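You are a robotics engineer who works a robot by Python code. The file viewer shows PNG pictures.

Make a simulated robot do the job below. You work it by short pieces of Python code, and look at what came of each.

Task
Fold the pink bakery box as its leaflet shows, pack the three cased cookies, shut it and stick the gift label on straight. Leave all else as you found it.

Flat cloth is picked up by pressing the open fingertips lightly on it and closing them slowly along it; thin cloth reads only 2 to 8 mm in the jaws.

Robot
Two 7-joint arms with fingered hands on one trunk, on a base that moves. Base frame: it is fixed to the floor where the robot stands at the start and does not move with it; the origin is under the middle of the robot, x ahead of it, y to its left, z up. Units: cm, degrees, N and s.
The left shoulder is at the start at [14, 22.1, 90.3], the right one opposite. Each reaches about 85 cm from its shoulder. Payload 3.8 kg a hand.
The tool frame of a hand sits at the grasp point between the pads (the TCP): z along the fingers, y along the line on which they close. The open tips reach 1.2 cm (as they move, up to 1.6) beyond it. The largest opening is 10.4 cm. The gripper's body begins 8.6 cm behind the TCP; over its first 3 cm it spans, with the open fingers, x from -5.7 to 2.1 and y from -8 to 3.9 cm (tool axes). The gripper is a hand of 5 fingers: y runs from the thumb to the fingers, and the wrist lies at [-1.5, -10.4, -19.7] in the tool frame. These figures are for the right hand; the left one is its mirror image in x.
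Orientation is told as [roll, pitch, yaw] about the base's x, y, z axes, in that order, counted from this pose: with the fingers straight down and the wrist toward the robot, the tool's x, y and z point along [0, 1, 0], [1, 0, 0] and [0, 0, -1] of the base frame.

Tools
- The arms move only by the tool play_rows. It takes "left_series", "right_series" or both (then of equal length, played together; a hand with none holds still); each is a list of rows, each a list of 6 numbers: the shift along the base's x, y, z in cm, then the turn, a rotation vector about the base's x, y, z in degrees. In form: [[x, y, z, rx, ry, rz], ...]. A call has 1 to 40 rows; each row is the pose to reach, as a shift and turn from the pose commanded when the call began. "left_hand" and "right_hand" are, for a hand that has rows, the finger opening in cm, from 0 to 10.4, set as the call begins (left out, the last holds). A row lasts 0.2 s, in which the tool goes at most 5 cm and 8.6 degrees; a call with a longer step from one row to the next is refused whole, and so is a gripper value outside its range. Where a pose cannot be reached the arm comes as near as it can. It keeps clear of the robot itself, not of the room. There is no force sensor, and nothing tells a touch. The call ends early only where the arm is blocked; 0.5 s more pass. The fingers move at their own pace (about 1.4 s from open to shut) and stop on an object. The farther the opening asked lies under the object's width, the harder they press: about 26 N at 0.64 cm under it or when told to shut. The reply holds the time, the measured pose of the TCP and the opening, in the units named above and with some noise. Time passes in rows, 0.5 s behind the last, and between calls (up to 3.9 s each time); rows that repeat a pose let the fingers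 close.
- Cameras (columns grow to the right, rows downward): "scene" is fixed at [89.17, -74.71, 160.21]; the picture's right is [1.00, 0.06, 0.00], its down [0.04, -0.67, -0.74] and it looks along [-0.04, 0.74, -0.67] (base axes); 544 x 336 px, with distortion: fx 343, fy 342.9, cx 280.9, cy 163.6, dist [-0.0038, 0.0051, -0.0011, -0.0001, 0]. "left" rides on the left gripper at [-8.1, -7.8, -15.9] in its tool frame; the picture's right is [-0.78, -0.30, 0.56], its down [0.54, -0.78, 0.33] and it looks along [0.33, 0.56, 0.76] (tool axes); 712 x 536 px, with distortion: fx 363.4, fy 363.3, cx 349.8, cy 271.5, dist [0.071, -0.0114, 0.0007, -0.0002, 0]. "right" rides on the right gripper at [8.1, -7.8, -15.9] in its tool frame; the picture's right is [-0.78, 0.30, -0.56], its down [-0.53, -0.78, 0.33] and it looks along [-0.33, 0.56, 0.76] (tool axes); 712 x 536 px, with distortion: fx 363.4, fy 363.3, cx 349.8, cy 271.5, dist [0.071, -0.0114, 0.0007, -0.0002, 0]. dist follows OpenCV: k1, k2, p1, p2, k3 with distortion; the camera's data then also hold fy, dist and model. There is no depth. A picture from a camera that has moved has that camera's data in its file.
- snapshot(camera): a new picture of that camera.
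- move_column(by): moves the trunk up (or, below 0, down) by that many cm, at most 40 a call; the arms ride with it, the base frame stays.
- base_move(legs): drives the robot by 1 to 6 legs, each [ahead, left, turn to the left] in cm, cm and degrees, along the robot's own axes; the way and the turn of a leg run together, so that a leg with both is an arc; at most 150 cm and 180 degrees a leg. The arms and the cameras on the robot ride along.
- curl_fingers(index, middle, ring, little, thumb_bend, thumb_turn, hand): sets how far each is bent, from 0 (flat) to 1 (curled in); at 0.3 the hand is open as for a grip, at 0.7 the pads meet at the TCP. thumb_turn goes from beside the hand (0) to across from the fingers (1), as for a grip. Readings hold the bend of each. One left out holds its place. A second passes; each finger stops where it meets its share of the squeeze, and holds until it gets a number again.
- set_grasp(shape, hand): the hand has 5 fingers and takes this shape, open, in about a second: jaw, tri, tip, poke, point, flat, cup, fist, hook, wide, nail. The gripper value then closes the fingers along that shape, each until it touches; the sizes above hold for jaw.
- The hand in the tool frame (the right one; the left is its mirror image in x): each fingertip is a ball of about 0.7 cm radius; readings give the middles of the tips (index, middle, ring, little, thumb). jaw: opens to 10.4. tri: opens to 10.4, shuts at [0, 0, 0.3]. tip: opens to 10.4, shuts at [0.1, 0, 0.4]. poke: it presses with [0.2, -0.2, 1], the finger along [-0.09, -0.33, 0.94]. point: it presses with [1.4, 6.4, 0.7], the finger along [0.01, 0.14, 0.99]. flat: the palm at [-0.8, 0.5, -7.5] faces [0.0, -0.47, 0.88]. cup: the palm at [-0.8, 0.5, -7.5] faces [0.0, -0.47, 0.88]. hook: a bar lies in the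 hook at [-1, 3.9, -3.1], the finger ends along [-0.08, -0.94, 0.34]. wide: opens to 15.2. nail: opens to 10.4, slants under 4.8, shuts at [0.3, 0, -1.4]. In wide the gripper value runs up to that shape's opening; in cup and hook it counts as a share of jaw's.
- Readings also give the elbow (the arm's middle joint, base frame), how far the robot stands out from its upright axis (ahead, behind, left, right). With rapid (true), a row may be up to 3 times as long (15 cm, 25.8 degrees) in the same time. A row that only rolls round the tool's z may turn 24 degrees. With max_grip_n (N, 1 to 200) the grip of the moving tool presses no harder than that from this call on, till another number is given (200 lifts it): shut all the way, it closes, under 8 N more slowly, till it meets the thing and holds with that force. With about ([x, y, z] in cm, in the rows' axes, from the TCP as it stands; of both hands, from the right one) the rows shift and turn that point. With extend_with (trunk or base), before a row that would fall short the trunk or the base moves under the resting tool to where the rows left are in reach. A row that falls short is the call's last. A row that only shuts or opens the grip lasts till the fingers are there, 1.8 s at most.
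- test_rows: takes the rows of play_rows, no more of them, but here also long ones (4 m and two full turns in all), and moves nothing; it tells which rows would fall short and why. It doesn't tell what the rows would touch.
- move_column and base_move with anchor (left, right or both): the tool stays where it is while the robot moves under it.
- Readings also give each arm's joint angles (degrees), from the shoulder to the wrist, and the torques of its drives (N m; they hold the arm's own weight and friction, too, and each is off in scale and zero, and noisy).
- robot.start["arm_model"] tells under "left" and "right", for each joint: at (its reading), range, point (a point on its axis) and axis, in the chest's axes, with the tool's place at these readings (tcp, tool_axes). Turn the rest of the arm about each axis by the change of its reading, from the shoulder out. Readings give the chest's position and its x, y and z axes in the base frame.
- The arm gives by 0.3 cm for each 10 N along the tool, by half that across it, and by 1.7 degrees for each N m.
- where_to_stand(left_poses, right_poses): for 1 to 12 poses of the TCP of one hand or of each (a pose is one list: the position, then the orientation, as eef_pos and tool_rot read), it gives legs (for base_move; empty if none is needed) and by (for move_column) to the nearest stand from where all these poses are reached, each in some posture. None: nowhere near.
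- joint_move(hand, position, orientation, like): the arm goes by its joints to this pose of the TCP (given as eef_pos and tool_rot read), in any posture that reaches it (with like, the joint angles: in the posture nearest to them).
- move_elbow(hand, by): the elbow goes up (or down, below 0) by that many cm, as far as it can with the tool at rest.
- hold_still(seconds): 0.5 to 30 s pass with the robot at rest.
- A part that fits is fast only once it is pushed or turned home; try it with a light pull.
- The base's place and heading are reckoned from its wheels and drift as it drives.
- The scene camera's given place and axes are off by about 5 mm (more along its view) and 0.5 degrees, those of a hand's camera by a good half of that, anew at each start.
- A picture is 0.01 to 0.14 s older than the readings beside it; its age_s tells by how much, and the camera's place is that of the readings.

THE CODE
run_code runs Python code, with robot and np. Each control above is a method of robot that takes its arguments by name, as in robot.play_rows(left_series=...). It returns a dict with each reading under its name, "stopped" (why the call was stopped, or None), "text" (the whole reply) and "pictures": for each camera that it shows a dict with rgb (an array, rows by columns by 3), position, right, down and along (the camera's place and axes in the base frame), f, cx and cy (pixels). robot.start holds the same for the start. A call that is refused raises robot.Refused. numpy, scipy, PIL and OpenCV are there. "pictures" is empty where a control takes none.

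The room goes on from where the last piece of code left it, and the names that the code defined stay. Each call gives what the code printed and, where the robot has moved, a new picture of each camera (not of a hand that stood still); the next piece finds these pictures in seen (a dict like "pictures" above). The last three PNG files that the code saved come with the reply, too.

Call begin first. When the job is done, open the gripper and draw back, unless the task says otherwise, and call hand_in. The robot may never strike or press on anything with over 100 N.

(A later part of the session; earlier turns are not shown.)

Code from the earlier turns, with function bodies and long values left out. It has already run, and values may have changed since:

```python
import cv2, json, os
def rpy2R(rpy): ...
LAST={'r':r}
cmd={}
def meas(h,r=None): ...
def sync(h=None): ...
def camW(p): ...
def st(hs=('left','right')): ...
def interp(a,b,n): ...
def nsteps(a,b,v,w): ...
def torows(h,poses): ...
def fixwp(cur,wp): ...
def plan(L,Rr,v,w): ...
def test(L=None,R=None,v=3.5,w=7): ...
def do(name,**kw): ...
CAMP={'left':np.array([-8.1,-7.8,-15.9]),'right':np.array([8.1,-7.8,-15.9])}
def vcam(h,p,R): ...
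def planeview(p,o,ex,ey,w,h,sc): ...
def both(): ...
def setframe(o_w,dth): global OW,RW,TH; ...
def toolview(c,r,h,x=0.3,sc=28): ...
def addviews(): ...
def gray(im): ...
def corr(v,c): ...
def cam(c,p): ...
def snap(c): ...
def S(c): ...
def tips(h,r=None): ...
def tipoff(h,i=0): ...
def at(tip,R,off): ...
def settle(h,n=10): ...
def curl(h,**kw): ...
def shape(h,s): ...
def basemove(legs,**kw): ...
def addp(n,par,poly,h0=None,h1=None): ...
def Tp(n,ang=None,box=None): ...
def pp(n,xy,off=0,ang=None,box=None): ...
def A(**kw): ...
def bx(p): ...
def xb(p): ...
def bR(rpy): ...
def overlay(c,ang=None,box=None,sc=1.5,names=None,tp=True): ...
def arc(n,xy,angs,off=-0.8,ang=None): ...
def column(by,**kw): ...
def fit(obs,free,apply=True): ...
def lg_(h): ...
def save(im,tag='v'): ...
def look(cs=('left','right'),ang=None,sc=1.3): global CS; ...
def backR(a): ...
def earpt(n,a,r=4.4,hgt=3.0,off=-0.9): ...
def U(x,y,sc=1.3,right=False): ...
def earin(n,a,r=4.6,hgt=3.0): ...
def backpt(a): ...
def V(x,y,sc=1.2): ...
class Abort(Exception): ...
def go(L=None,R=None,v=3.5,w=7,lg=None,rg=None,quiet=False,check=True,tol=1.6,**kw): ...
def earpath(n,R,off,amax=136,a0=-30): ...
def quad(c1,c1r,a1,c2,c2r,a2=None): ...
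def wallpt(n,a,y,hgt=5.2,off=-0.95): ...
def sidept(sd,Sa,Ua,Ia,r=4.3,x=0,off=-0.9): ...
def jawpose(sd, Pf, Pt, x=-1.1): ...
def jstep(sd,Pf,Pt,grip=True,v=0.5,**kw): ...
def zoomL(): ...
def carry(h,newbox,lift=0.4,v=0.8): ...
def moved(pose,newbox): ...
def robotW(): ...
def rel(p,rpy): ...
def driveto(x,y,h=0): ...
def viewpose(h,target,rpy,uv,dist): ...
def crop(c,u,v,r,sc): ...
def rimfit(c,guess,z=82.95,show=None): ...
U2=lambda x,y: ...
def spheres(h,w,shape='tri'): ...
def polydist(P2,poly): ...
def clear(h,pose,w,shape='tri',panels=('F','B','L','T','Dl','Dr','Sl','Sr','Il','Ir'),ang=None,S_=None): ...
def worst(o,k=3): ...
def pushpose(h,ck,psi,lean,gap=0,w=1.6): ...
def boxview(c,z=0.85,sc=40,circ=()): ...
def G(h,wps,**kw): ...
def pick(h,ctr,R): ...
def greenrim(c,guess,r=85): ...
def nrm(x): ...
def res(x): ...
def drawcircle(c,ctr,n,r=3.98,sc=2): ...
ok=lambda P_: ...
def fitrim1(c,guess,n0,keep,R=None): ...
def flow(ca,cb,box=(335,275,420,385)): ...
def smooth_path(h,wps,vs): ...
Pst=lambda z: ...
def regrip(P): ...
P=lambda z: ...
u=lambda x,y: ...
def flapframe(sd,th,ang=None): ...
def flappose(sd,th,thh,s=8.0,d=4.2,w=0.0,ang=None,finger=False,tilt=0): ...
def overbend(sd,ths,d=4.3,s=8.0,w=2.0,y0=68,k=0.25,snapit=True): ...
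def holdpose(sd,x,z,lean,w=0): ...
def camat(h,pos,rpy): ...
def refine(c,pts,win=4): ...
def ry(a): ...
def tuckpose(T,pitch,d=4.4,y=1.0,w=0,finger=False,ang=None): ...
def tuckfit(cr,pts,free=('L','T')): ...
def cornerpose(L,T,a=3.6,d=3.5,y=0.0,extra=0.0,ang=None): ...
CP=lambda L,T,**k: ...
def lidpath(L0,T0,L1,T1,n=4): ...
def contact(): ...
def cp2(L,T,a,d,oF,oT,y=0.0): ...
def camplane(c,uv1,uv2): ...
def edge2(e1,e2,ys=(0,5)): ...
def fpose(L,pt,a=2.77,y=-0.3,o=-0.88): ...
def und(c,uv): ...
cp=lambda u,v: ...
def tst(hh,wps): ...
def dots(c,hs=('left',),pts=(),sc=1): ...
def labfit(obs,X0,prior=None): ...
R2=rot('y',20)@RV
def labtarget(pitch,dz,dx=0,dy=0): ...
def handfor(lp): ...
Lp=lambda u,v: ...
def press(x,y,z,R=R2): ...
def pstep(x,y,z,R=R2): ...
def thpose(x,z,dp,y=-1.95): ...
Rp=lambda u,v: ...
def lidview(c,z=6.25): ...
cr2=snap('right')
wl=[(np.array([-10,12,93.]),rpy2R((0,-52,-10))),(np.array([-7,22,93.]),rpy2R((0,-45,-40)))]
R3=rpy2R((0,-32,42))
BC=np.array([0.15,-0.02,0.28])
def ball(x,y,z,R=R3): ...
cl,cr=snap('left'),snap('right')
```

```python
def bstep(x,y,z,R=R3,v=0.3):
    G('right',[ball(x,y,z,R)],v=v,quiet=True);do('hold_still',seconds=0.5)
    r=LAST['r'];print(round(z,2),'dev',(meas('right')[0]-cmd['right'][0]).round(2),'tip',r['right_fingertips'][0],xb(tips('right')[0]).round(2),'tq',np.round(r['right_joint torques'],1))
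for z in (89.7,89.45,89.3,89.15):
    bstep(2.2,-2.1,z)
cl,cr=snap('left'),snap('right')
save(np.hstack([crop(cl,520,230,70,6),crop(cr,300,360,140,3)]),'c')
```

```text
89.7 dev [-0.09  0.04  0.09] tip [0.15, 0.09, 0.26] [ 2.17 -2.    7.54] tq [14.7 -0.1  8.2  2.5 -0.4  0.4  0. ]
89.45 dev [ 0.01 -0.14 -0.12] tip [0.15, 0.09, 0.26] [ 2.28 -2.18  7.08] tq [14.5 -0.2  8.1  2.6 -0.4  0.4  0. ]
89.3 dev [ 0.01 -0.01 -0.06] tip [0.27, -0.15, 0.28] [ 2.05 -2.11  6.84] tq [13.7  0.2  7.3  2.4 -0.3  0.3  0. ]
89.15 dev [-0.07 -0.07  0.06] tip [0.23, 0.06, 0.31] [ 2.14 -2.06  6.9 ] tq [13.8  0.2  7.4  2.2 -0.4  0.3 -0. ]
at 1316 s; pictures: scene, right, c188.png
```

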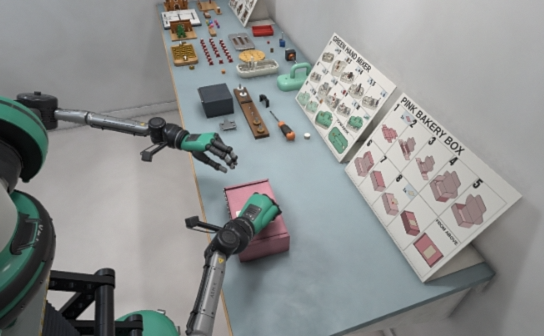

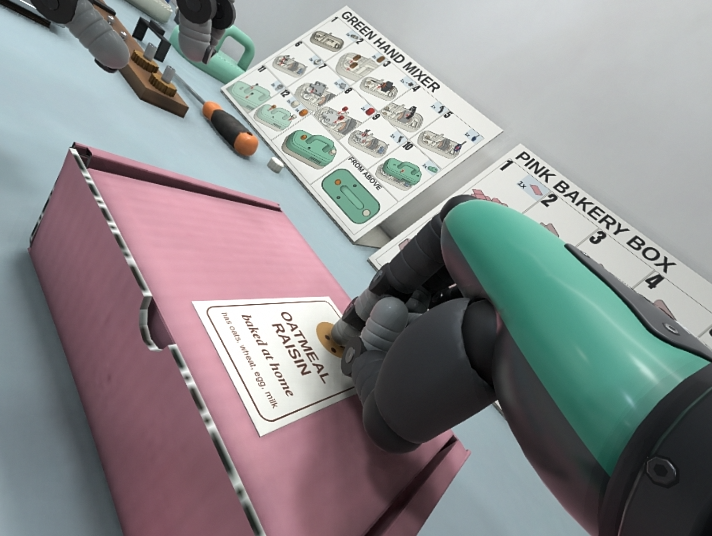

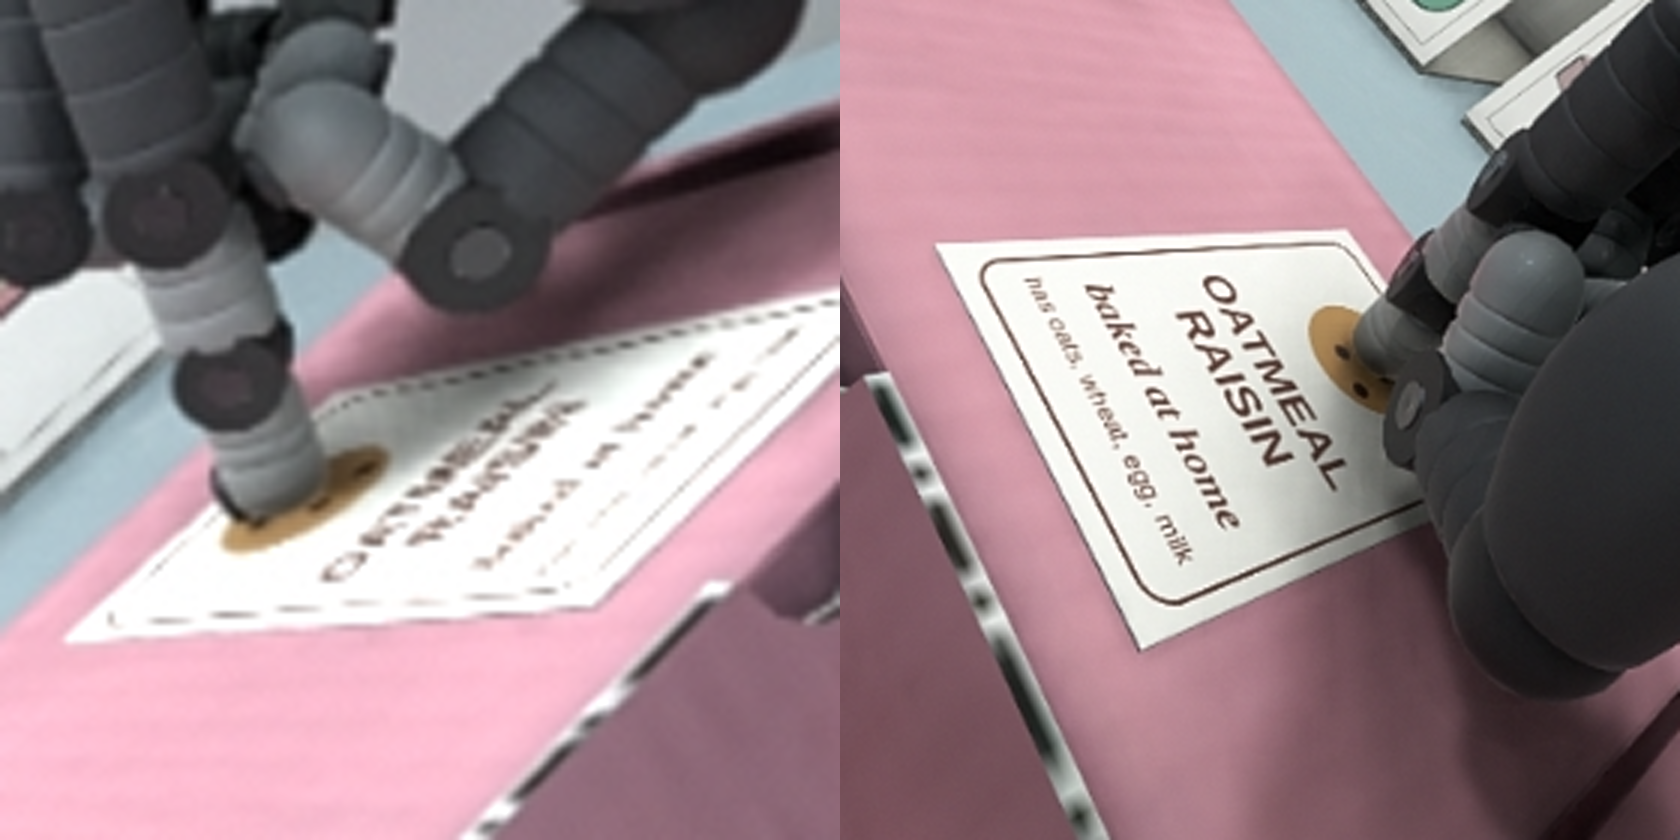

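```python
cl0=cl
bstep(2.7,-2.0,89.12,v=0.1)
cl,cr=snap('left'),snap('right')
a=crop(cl0,540,235,80,6);b=crop(cl,540,235,80,6)
save(np.hstack([a,b]),'c')
g0=cv2.cvtColor(cl0['rgb'],cv2.COLOR_RGB2GRAY).astype(np.float32);g1=cv2.cvtColor(cl['rgb'],cv2.COLOR_RGB2GRAY).astype(np.float32)
def shift(g0,g1,u,v,r=10):
    w=cv2.createHanningWindow((2*r,2*r),cv2.CV_32F)
    return np.round(cv2.phaseCorrelate(g0[v-r:v+r,u-r:u+r].copy(),g1[v-r:v+r,u-r:u+r].copy(),w)[0],2)
for n,(u,v) in {'label text':(535,245),'label corner':(548,259),'label farleft':(464,265),'notch':(590,247),'box corner':(465,362),'leaflet':(385,258),'finger':(487,222)}.items(): print(n,shift(g0,g1,u,v))
```

```text
89.12 dev [ 0.06 -0.06  0.04] tip [0.2, 0.04, 0.32] [ 2.78 -1.97  6.83] tq [13.5  0.9  7.1  1.6 -0.3  0.  -0. ]
label text [0.02 0.03]
label corner [ 0.13 -0.03]
label farleft [-0.01 -0.1 ]
notch [ 0.01 -0.17]
box corner [0.15 0.04]
leaflet [-0.03  0.06]
finger [-1.09  0.52]
at 1319 s; pictures: scene, right, c189.png
```

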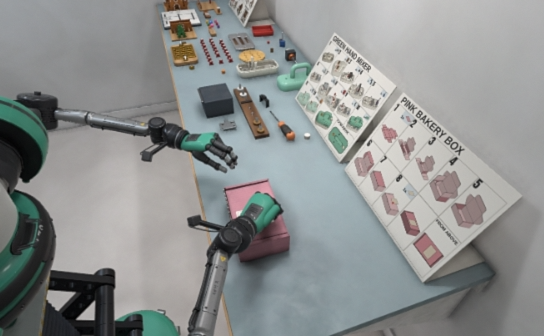

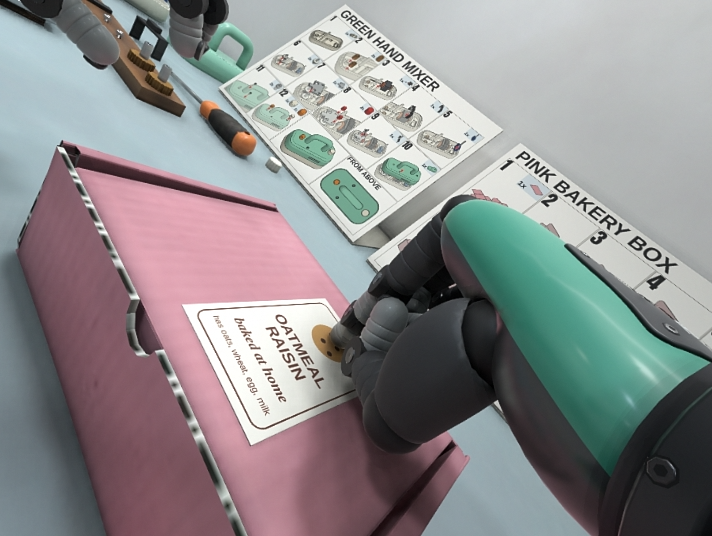

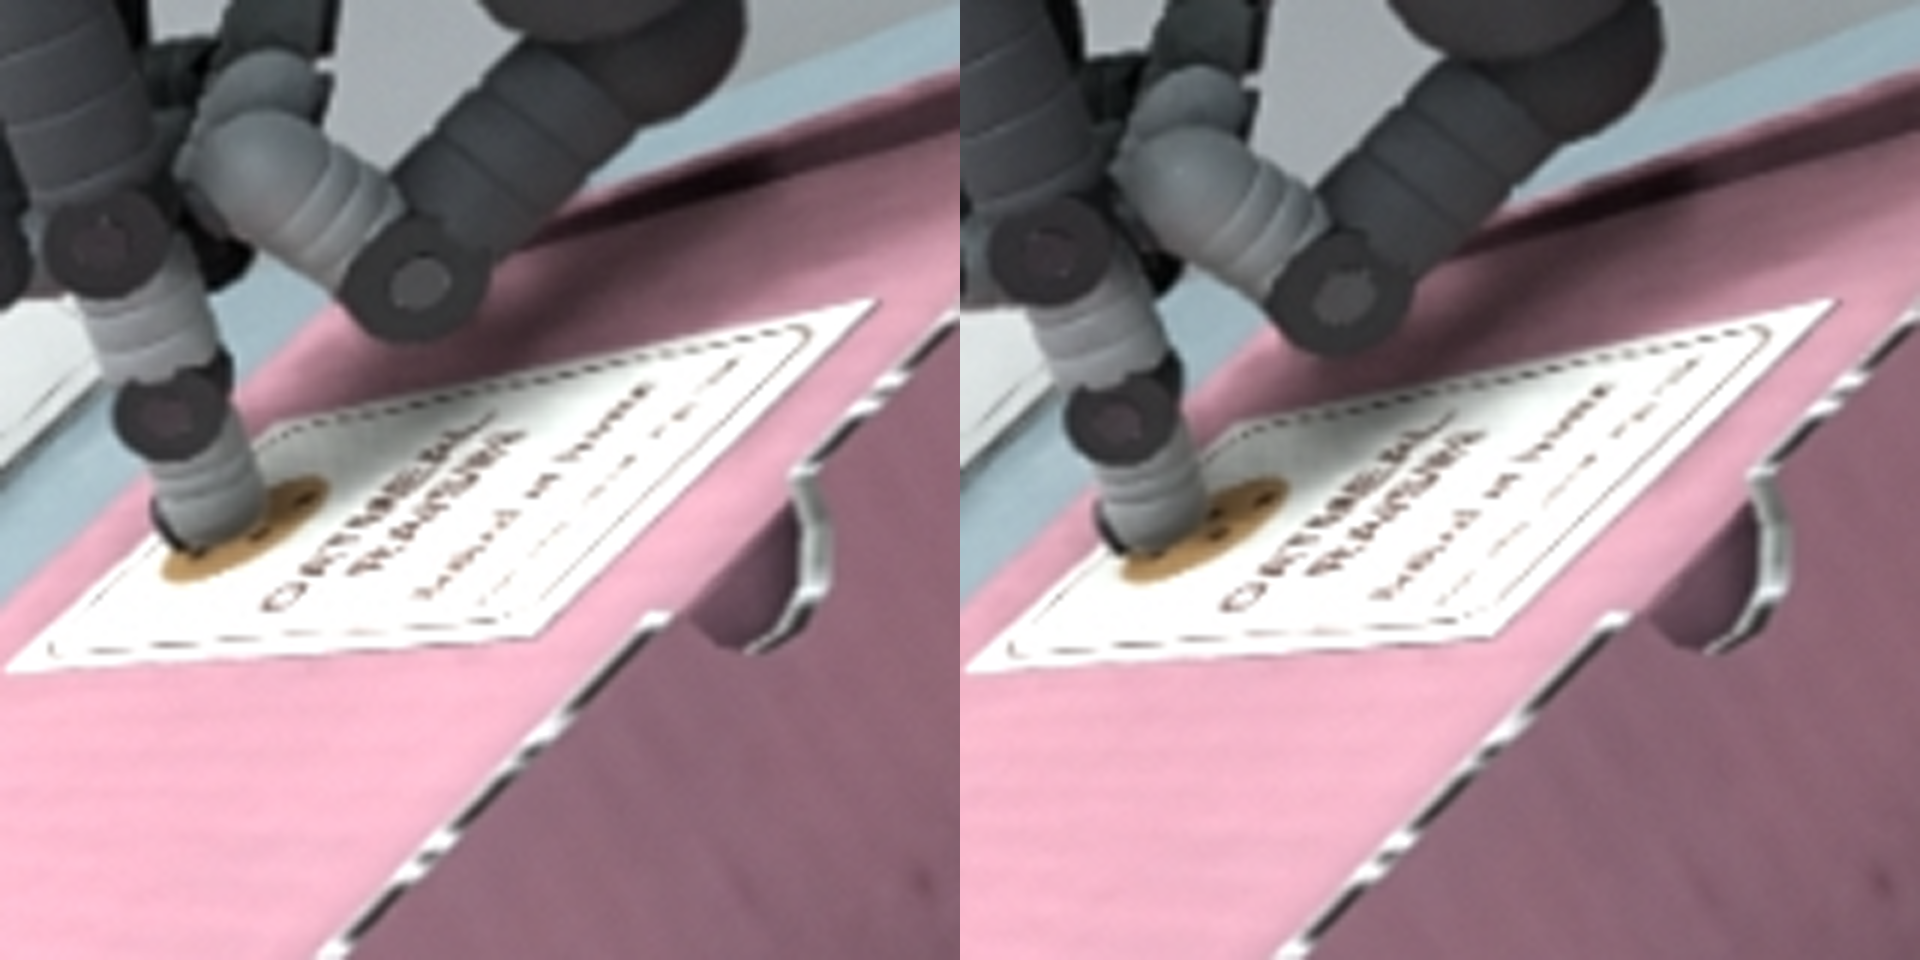

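```python
R4=rpy2R((0,-20,42))
bstep(2.6,-2.1,89.8,v=0.4)
bstep(2.2,-2.1,89.8,R=R4,v=0.4)
for z in (89.0,88.75,88.5):
    bstep(2.2,-2.1,z,R=R4)
do('hold_still',seconds=1.5)
cl1=snap('left')
bstep(2.2,-2.1,89.9,R=R4,v=0.5)
bstep(-0.55,-2.1,89.8,R=R4,v=1)
for z in (89.0,88.75,88.5):
    bstep(-0.55,-2.1,z,R=R4)
cl,cr=snap('left'),snap('right')
save(np.hstack([crop(cl1,560,260,130,3.6),crop(cl,560,260,130,3.6)]),'c')
```

```text
89.8 dev [ 0.02 -0.2   0.02] tip [0.3, 0.04, 0.28] [ 2.56 -2.16  7.52] tq [14.6 -0.4  8.1  2.3 -0.4  0.4  0. ]
89.8 dev [ 0.01 -0.13  0.11] tip [0.3, 0.04, 0.28] [ 2.15 -2.09  7.6 ] tq [15.1  0.1  8.4  0.6 -0.4  0.5  0. ]
89.0 dev [0.04 0.04 0.3 ] tip [0.23, -0.03, 0.33] [ 2.18 -1.99  6.92] tq [13.4 -0.1  6.3  1.3  0.   0.2 -0. ]
88.75 dev [-0.    0.02  0.53] tip [0.23, -0.03, 0.33] [ 2.14 -2.01  6.9 ] tq [11.6 -0.3  5.   0.6 -0.   0.  -0. ]
88.5 dev [-0.02  0.02  0.76] tip [0.22, 0.06, 0.31] [ 2.19 -1.97  6.93] tq [10.2 -0.4  3.5  0.5  0.2 -0.2 -0.1]
89.9 dev [ 0.15 -0.11  0.08] tip [0.22, 0.06, 0.31] [ 2.36 -2.09  7.65] tq [15.3 -0.5  8.2  0.8 -0.4  0.5  0. ]
89.8 dev [-0.01 -0.07  0.01] tip [0.22, 0.06, 0.31] [-0.55 -2.06  7.48] tq [15.1 -0.6  8.3  0.7 -0.4  0.5  0. ]
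89.0 dev [ 0.01 -0.1   0.2 ] tip [0.16, 0.2, 0.34] [-0.38 -2.02  6.89] tq [13.  -0.6  6.4  0.7 -0.1  0.2 -0. ]
88.75 dev [0.05 0.03 0.47] tip [0.21, -0.1, 0.34] [-0.58 -2.06  6.81] tq [11.  -0.2  4.6  1.2  0.2 -0.1 -0.1]
88.5 dev [ 0.01 -0.04  0.72] tip [0.17, 0.13, 0.4] [-0.42 -1.99  6.83] tq [ 8.9  0.2  2.8  0.7  0.2 -0.4 -0.1]
at 1333 s; pictures: scene, right, c190.png
```

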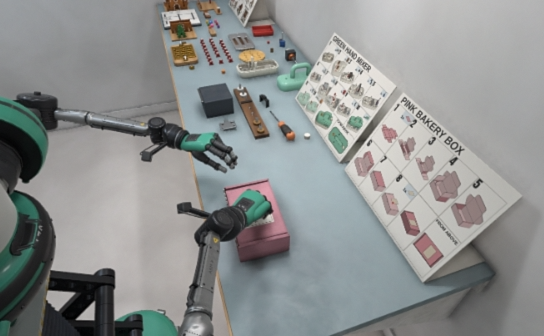

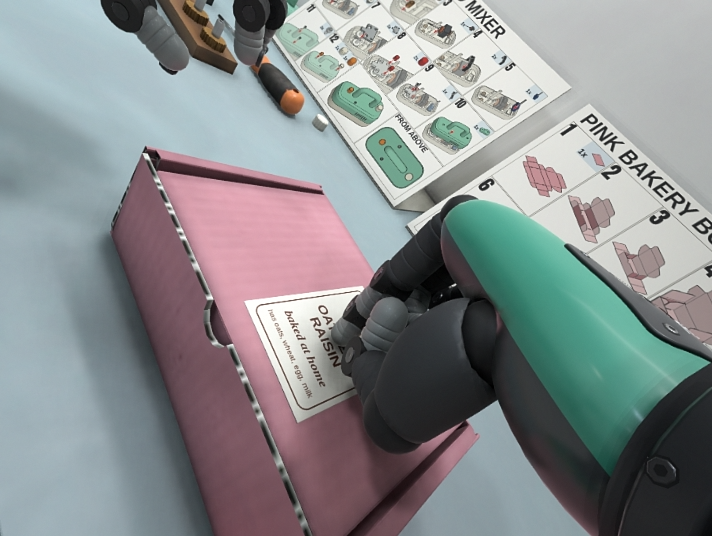

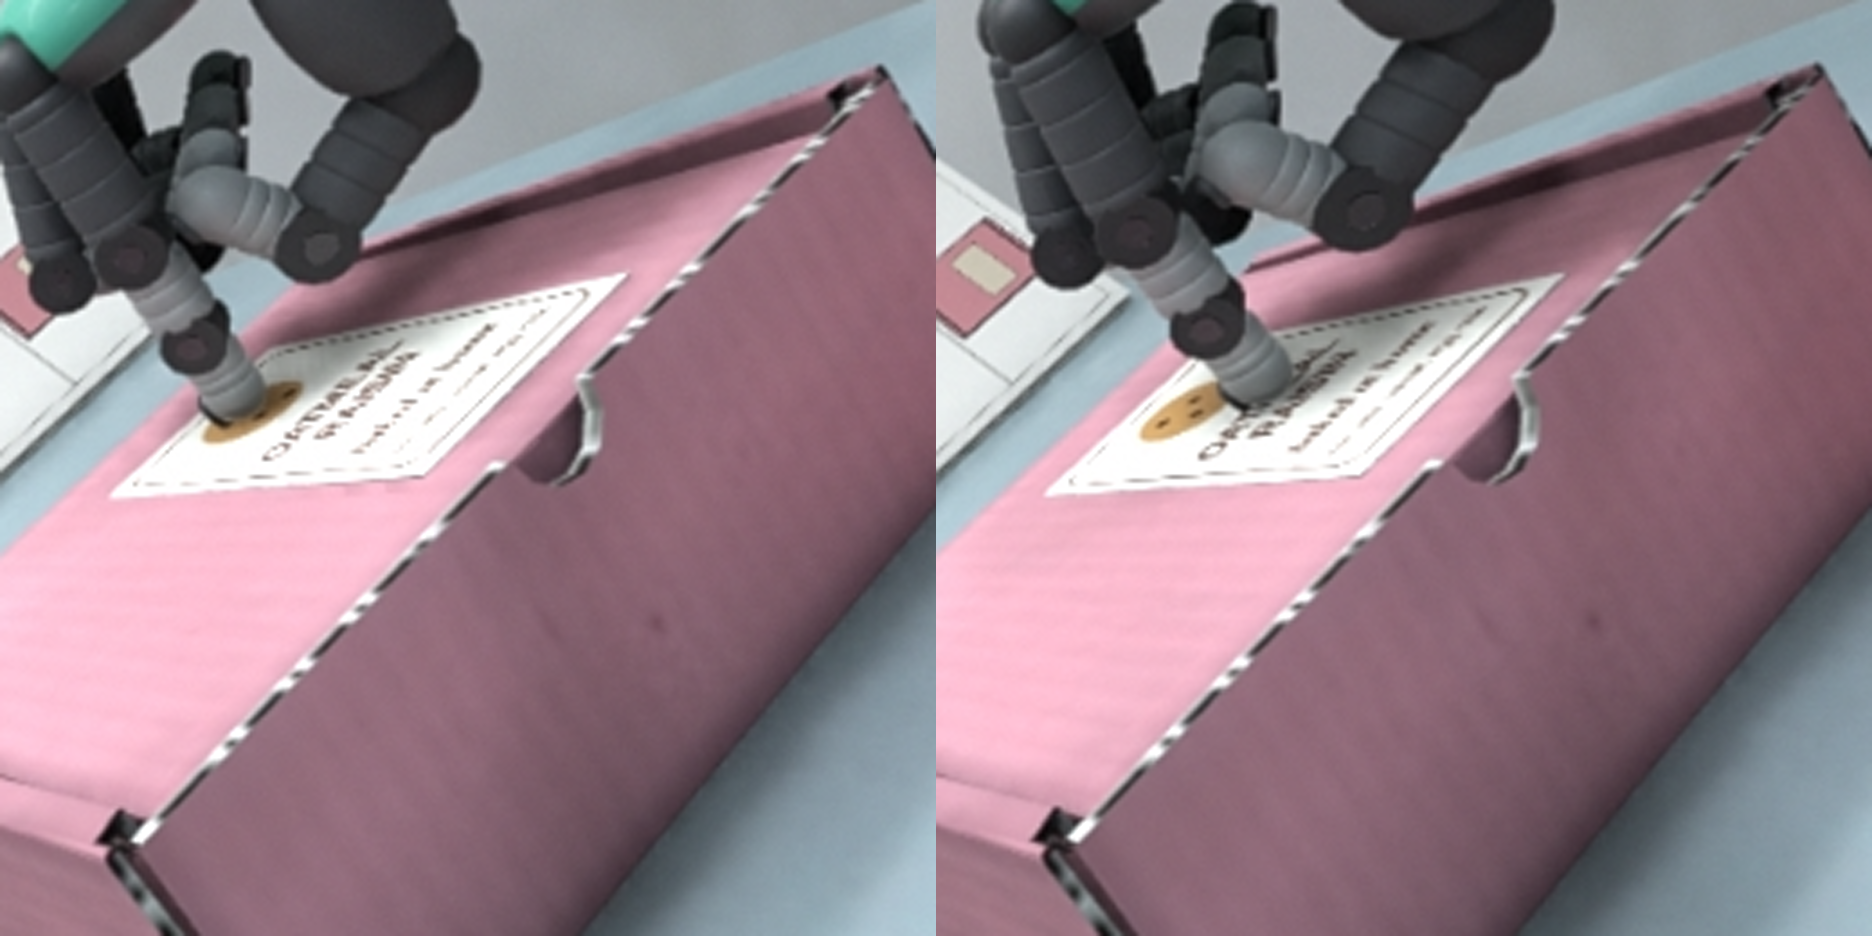

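```python
do('hold_still',seconds=1.5)
cur=(-0.55,-2.1)
for q in [(-3.4,-2.1),(-3.9,-0.1),(-3.9,-4.1),(-0.55,-4.1),(2.8,-4.1),(2.8,-0.1),(-0.55,-0.1)]:
    zc=89.17+0.035*q[0]
    G('right',[ball(*cur,90.0,R4),ball(*q,90.0,R4),ball(*q,zc+0.25,R4)],v=0.8,quiet=True)
    bstep(*q,zc-0.6,R=R4);do('hold_still',seconds=0.8)
    cur=q
G('right',[ball(*cur,90.2,R4)],v=0.4,quiet=True)
G('right',[ball(*cur,95,R4)],v=1.5)
cl=snap('left');save(crop(cl,550,290,180,3.6),'c')
```

```text
88.45 dev [ 0.1  -0.16  0.71] tip [0.17, -0.1, 0.34] [-3.34 -2.28  6.75] tq [ 9.3  0.2  3.6  0.9  0.2 -0.2 -0.1]
88.43 dev [-0.05  0.08  0.57] tip [0.25, 0.17, 0.31] [-3.89  0.19  6.71] tq [10.7  1.1  4.3  0.3  0.  -0.5 -0.1]
88.43 dev [-0.03 -0.01  0.62] tip [0.17, 0.15, 0.24] [-3.85 -3.99  6.82] tq [ 9.3  0.4  3.3  0.6  0.2 -0.3 -0.1]
88.55 dev [ 0.02 -0.05  0.58] tip [0.17, 0.15, 0.24] [-0.43 -4.03  6.9 ] tq [ 9.4 -0.1  3.6  0.8  0.2 -0.2 -0.1]
88.67 dev [ 0.   -0.18  0.65] tip [0.17, 0.05, 0.32] [ 2.86 -4.21  6.98] tq [10.9 -0.7  4.4  0.3 -0.  -0.1 -0. ]
88.67 dev [ 0.   -0.08  0.64] tip [0.2, -0.04, 0.28] [ 2.76 -0.16  6.97] tq [10.8 -0.   3.7  0.3  0.2 -0.3 -0.1]
88.55 dev [-0.09 -0.03  0.55] tip [0.14, -0.06, 0.19] [-0.68 -0.19  6.84] tq [10.6  0.8  4.   0.2  0.1 -0.5 -0.1]
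right p [-3.38  7.9  95.38] rpy [ -0.  -20.2  42.1] w 0.01 | dev [0.02 0.03 0.11] [ 0.1 -0.1  0.1] q [ 97  31 -99 105  40 -39  59]
t 1367.0 stopped None
at 1367 s; pictures: scene, right, c191.png
```

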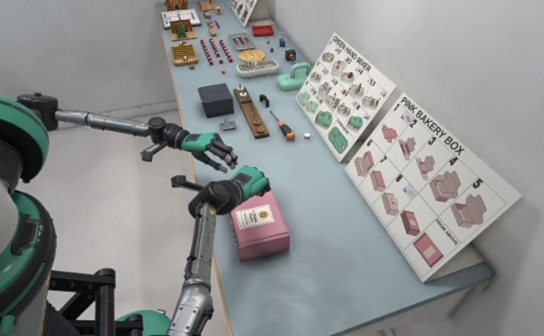

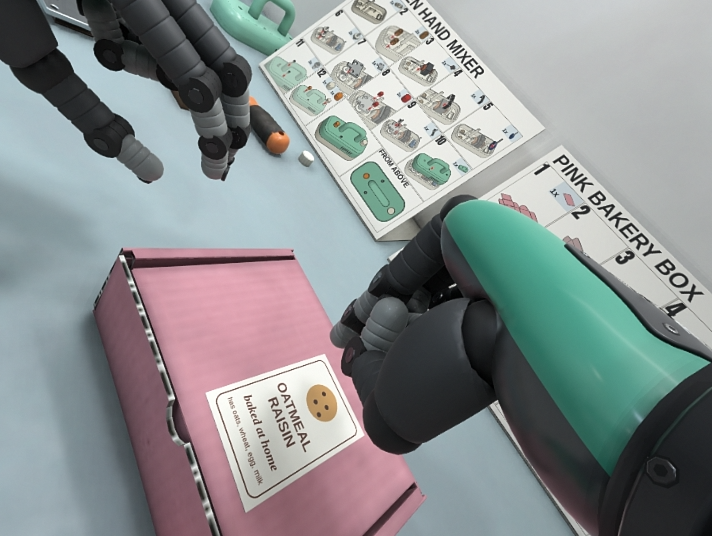

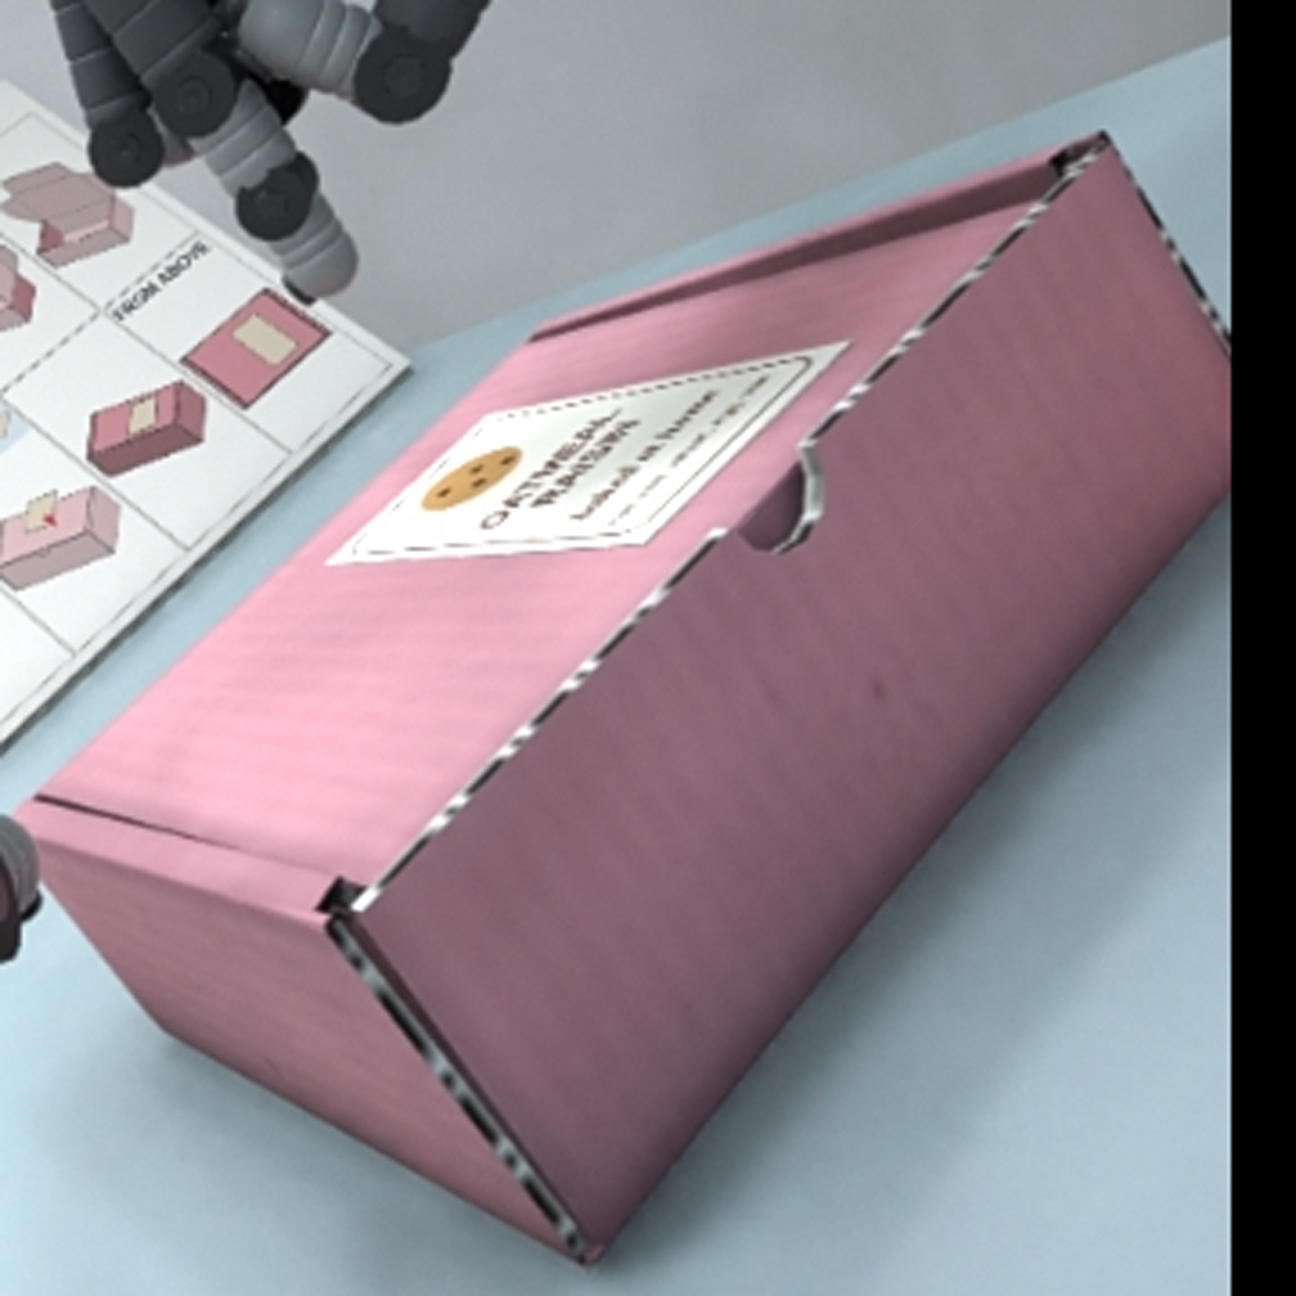

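```python
cpos=np.array([-1.5,4,118.]);p2=cpos-R2@CAMP['right']
G('right',[(p2,R2)],v=2,w=6)
do('hold_still',seconds=3)
cr=snap('right');cl=snap('left')
# lid plane: 6.32 high at the back, 5.85 at the front
o_=bx([8,12,6.38]);ey=bx([-1,0,-0.038])-bx([0,0,0]);ex=bx([0,-1,0])-bx([0,0,0])
im=planeview(cr,o_,ex,ey,24,16,50);save(im,'r')
hsv=cv2.cvtColor(im,cv2.COLOR_RGB2HSV);g=im[...,1].astype(float);rr=im[...,0].astype(float)
m=((g/np.maximum(rr,1)>0.9)&(g>150)).astype(np.uint8);m[:130]=0;m[690:]=0;m[:,:400]=0;m[:,950:]=0
cs_,_=cv2.findContours(m,cv2.RETR_EXTERNAL,cv2.CHAIN_APPROX_NONE);c=max(cs_,key=cv2.contourArea);(u,v),(w_,h_),a=cv2.minAreaRect(c)
print('label centre',round(8-v/50,2),round(12-u/50,2),'size',round(w_/50,2),round(h_/50,2),'angle',a)
```

```text
right p [ 3.47  3.29 99.2 ] rpy [13.9 14.8 43.8] w 0.01 | dev [-0.13  0.09 -0.02] [ 0.1  0.2 -0. ] q [102   8 -93  46 109 -70  -1]
t 1368.9 stopped None
label centre -0.61 -1.88 size 6.04 9.03 angle 1.287328839302063
at 1372 s; pictures: scene, right, r192.png
```

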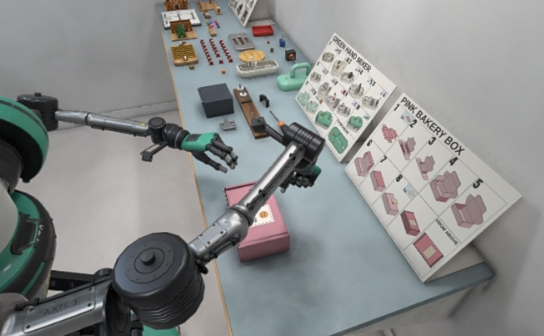

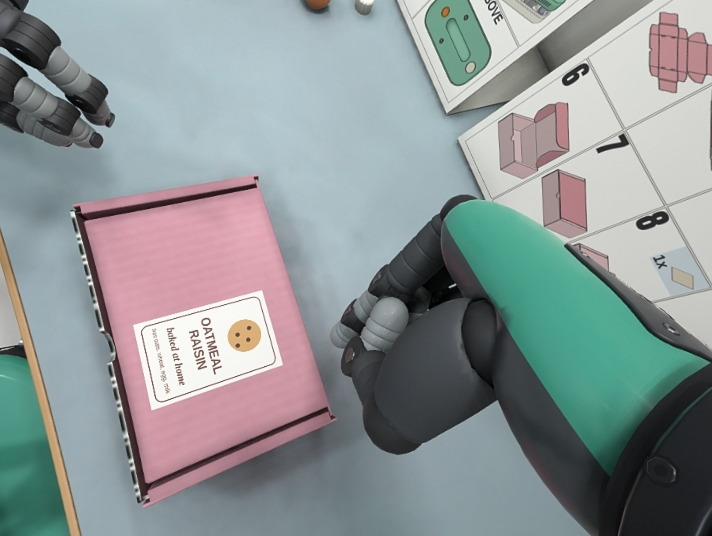

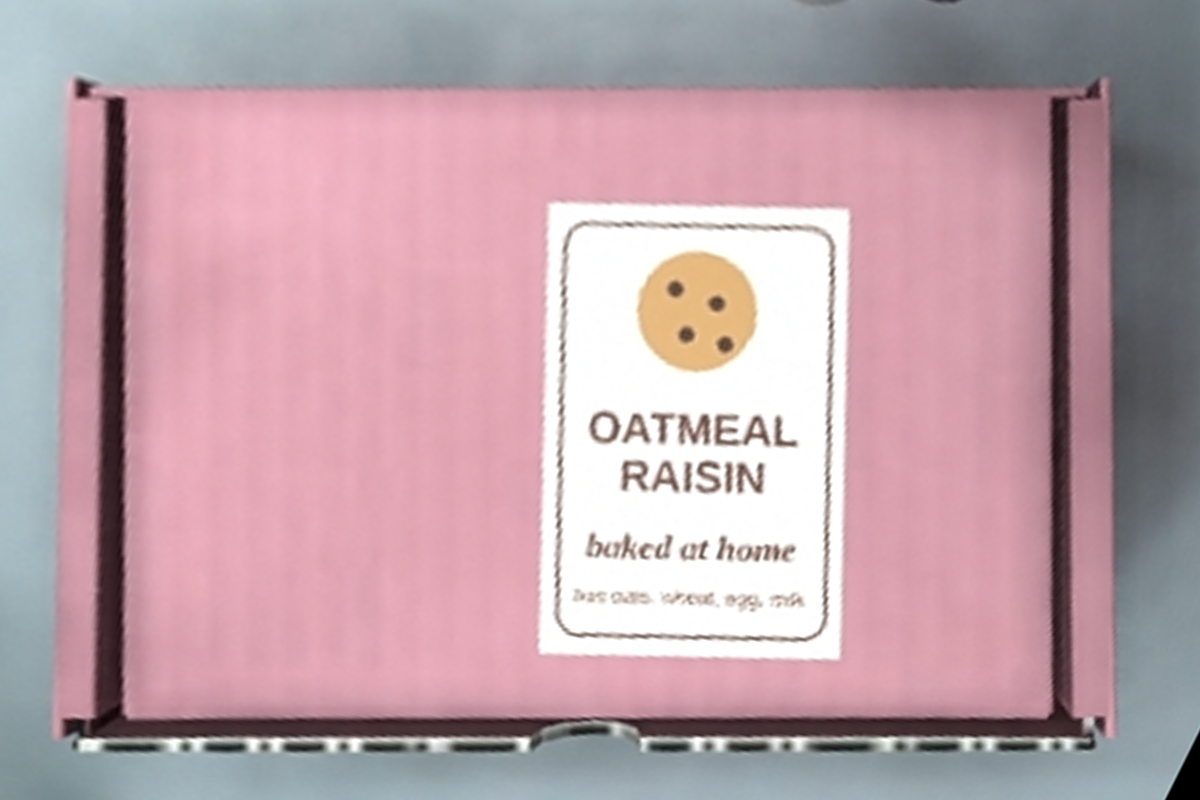

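```python
G('right',[(np.array([-2,-8,104.]),rpy2R((5,10,30))),(np.array([-14,-22,104.]),rpy2R((0,5,5)))],v=3,w=6)
shape('right','jaw')
wl=[(np.array([-9,27,100.]),rpy2R((0,-40,-35))),(np.array([-14,34,102.]),rpy2R((0,-25,-20)))]
try:
    G('left',wl,v=2.5,w=5)
except Abort as e: print(e)
shape('left','jaw');st()
cs=snap('scene');s0=robot.start['pictures']['scene']['rgb']
f=lambda im:cv2.resize(im[0:170,140:340],None,fx=4.6,fy=4.6,interpolation=cv2.INTER_CUBIC)
save(np.hstack([f(s0),f(cs['rgb'])]),'c')
save(np.hstack([cv2.resize(s0,None,fx=1.7,fy=1.7),cv2.resize(cs['rgb'],None,fx=1.7,fy=1.7)]),'d')
```

```text
right p [-13.9  -22.09 103.99] rpy [-0.1  5.2  5. ] w 0.01 | dev [ 0.1  -0.09 -0.01] [-0.1  0.2  0. ] q [ 128   74 -105  131   80  -75   53]
t 1374.9 stopped None
right [0.3, 0.3, 0.3, 0.31, 0.34, 0.97] [[0.63, 5.86, 0.34], [-1.07, 5.92, 0.41], [-2.69, 5.88, -0.03], [-4.25, 5.66, -1.93], [0.02, -5.96, 0.15]]
left p [-13.8   33.98 101.96] rpy [ -0.1 -24.8 -20.1] w 2.53 | dev [ 0.2  -0.02 -0.04] [-0.   0.2 -0.1] q [ 32 130 -45 134  63   7  43]
t 1381.5 stopped None
left [0.31, 0.3, 0.3, 0.31, 0.35, 0.97] [[-0.6, 5.59, 0.45], [1.08, 5.87, 0.31], [2.91, 5.99, 0.04], [4.31, 5.69, -2.01], [-0.05, -5.92, 0.04]]
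left p [-13.82  34.01 101.94] rpy [  0.1 -25.  -20.2] w 9.69 | dev [ 0.18  0.01 -0.06] [ 0.1 -0.  -0.2] q [ 32 129 -45 134  63   7  43]
right p [-13.91 -22.15 104.06] rpy [0. 5. 5.] w 9.77 | dev [ 0.09 -0.15  0.06] [-0. -0. -0.] q [ 125   75 -103  131   80  -76   53]
t 1384.1 stopped None
at 1384 s; pictures: scene, right, left, c193.png, d194.png
```

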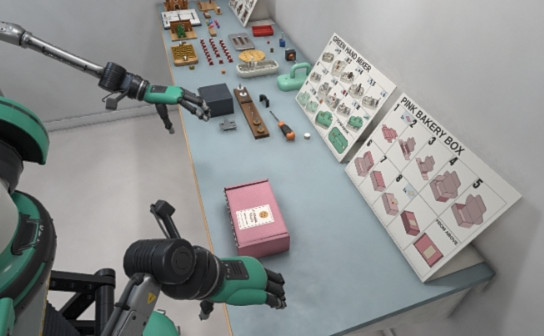

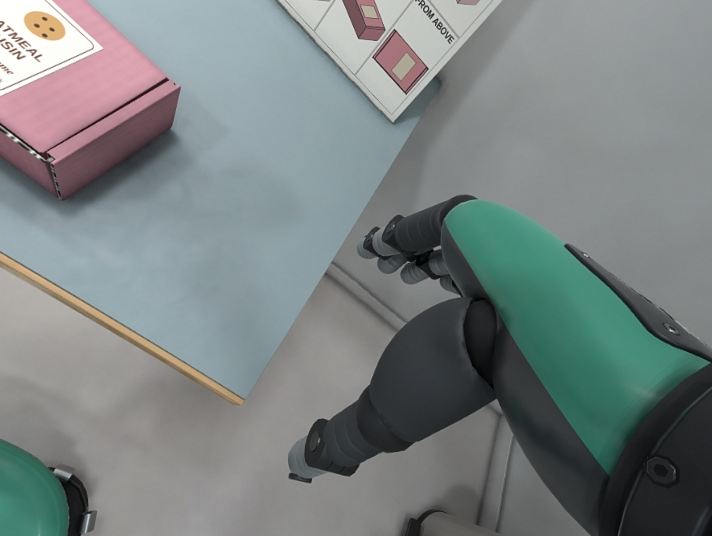

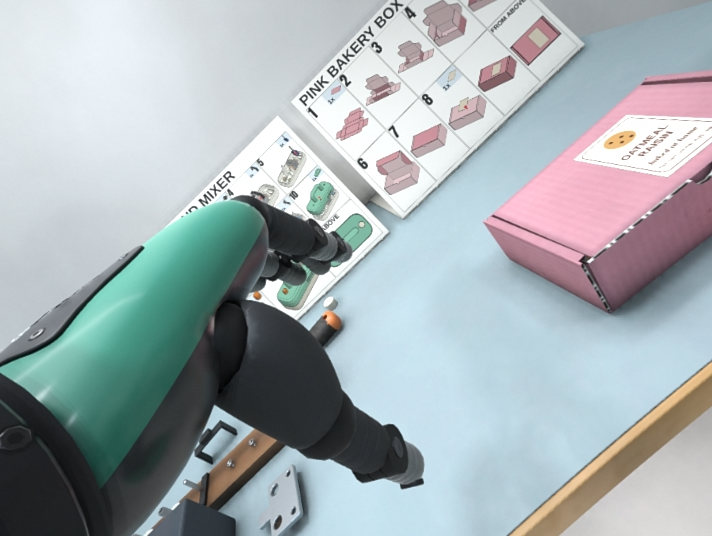

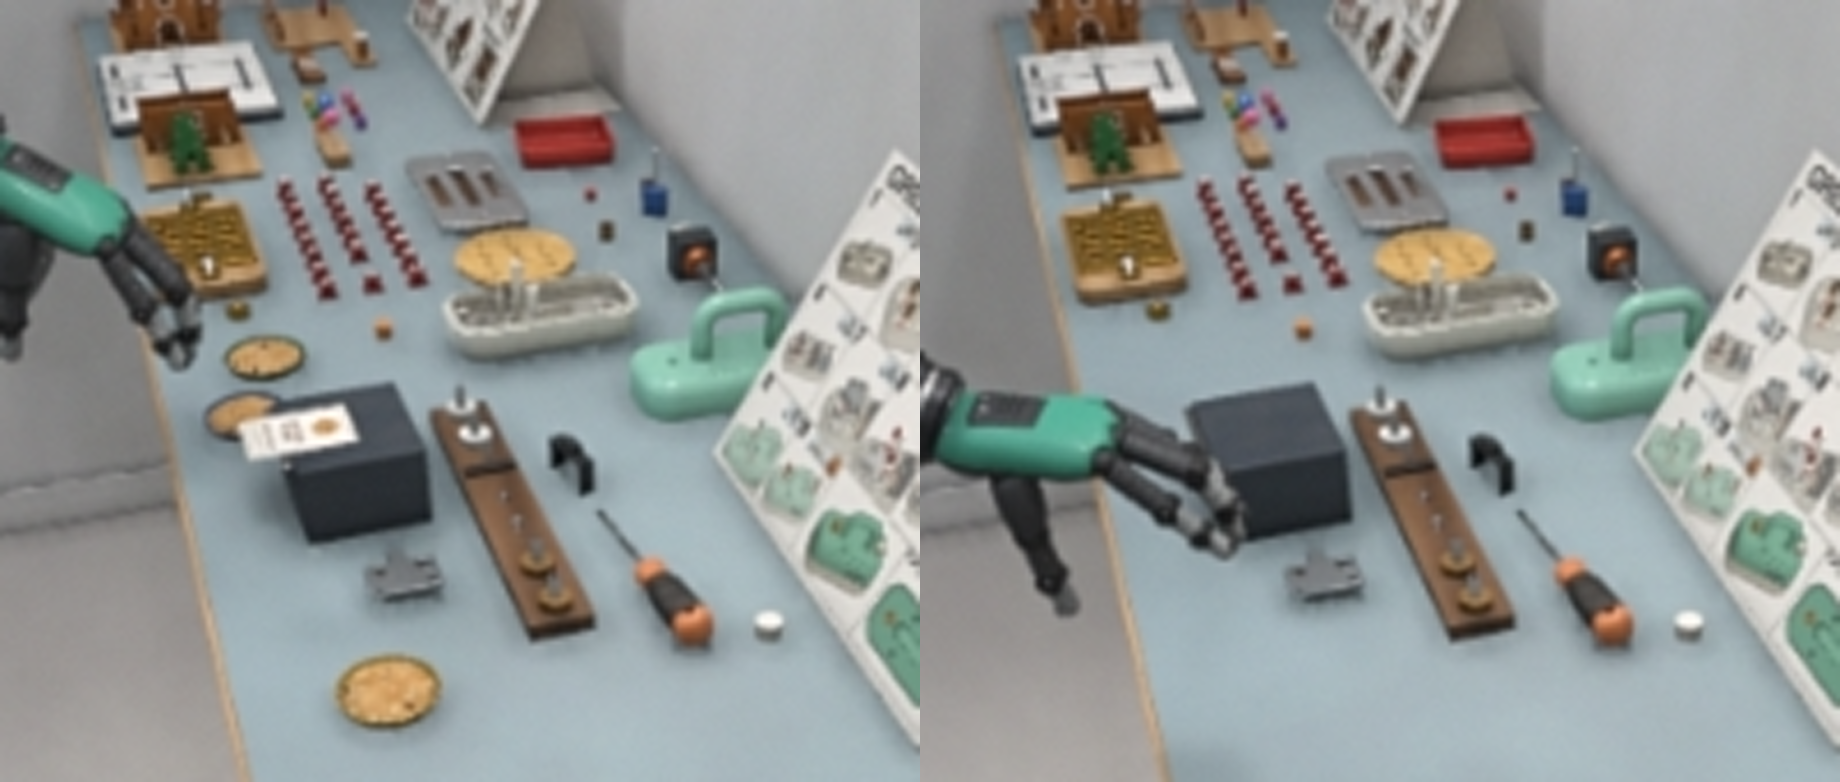

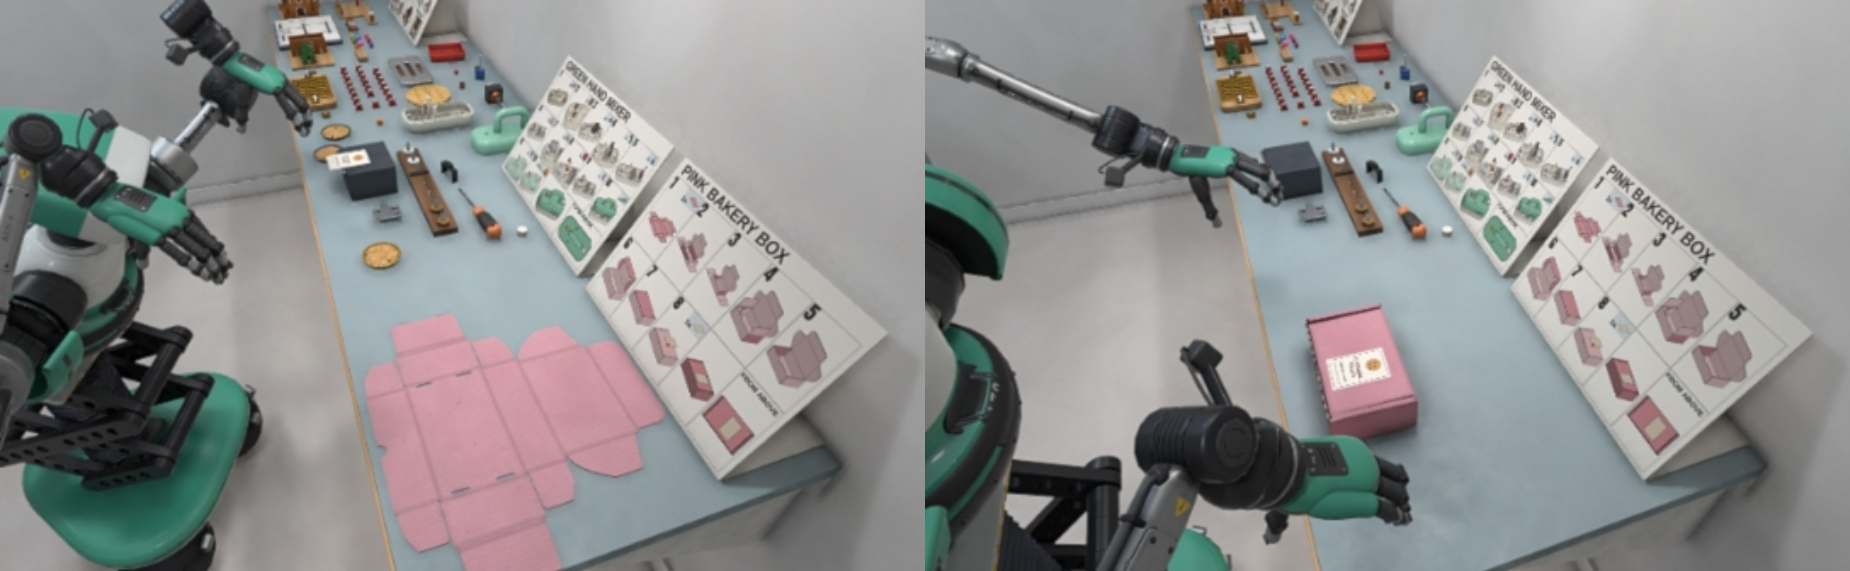

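```python
a=snap('left');do('hold_still',seconds=15);b=snap('left')
save(np.hstack([crop(a,600,190,125,3.6),crop(b,600,190,125,3.6)]),'c');st()
```

```text
left p [-13.82  34.01 101.94] rpy [  0.1 -25.  -20.2] w 9.69 | dev [ 0.18  0.01 -0.06] [ 0.1 -0.  -0.2] q [ 32 129 -45 134  63   7  43]
right p [-13.91 -22.15 104.06] rpy [0. 5. 5.] w 9.77 | dev [ 0.09 -0.15  0.06] [-0. -0. -0.] q [ 125   75 -103  131   80  -76   53]
t 1401.6 stopped None
at 1402 s; pictures: scene, c195.png
```

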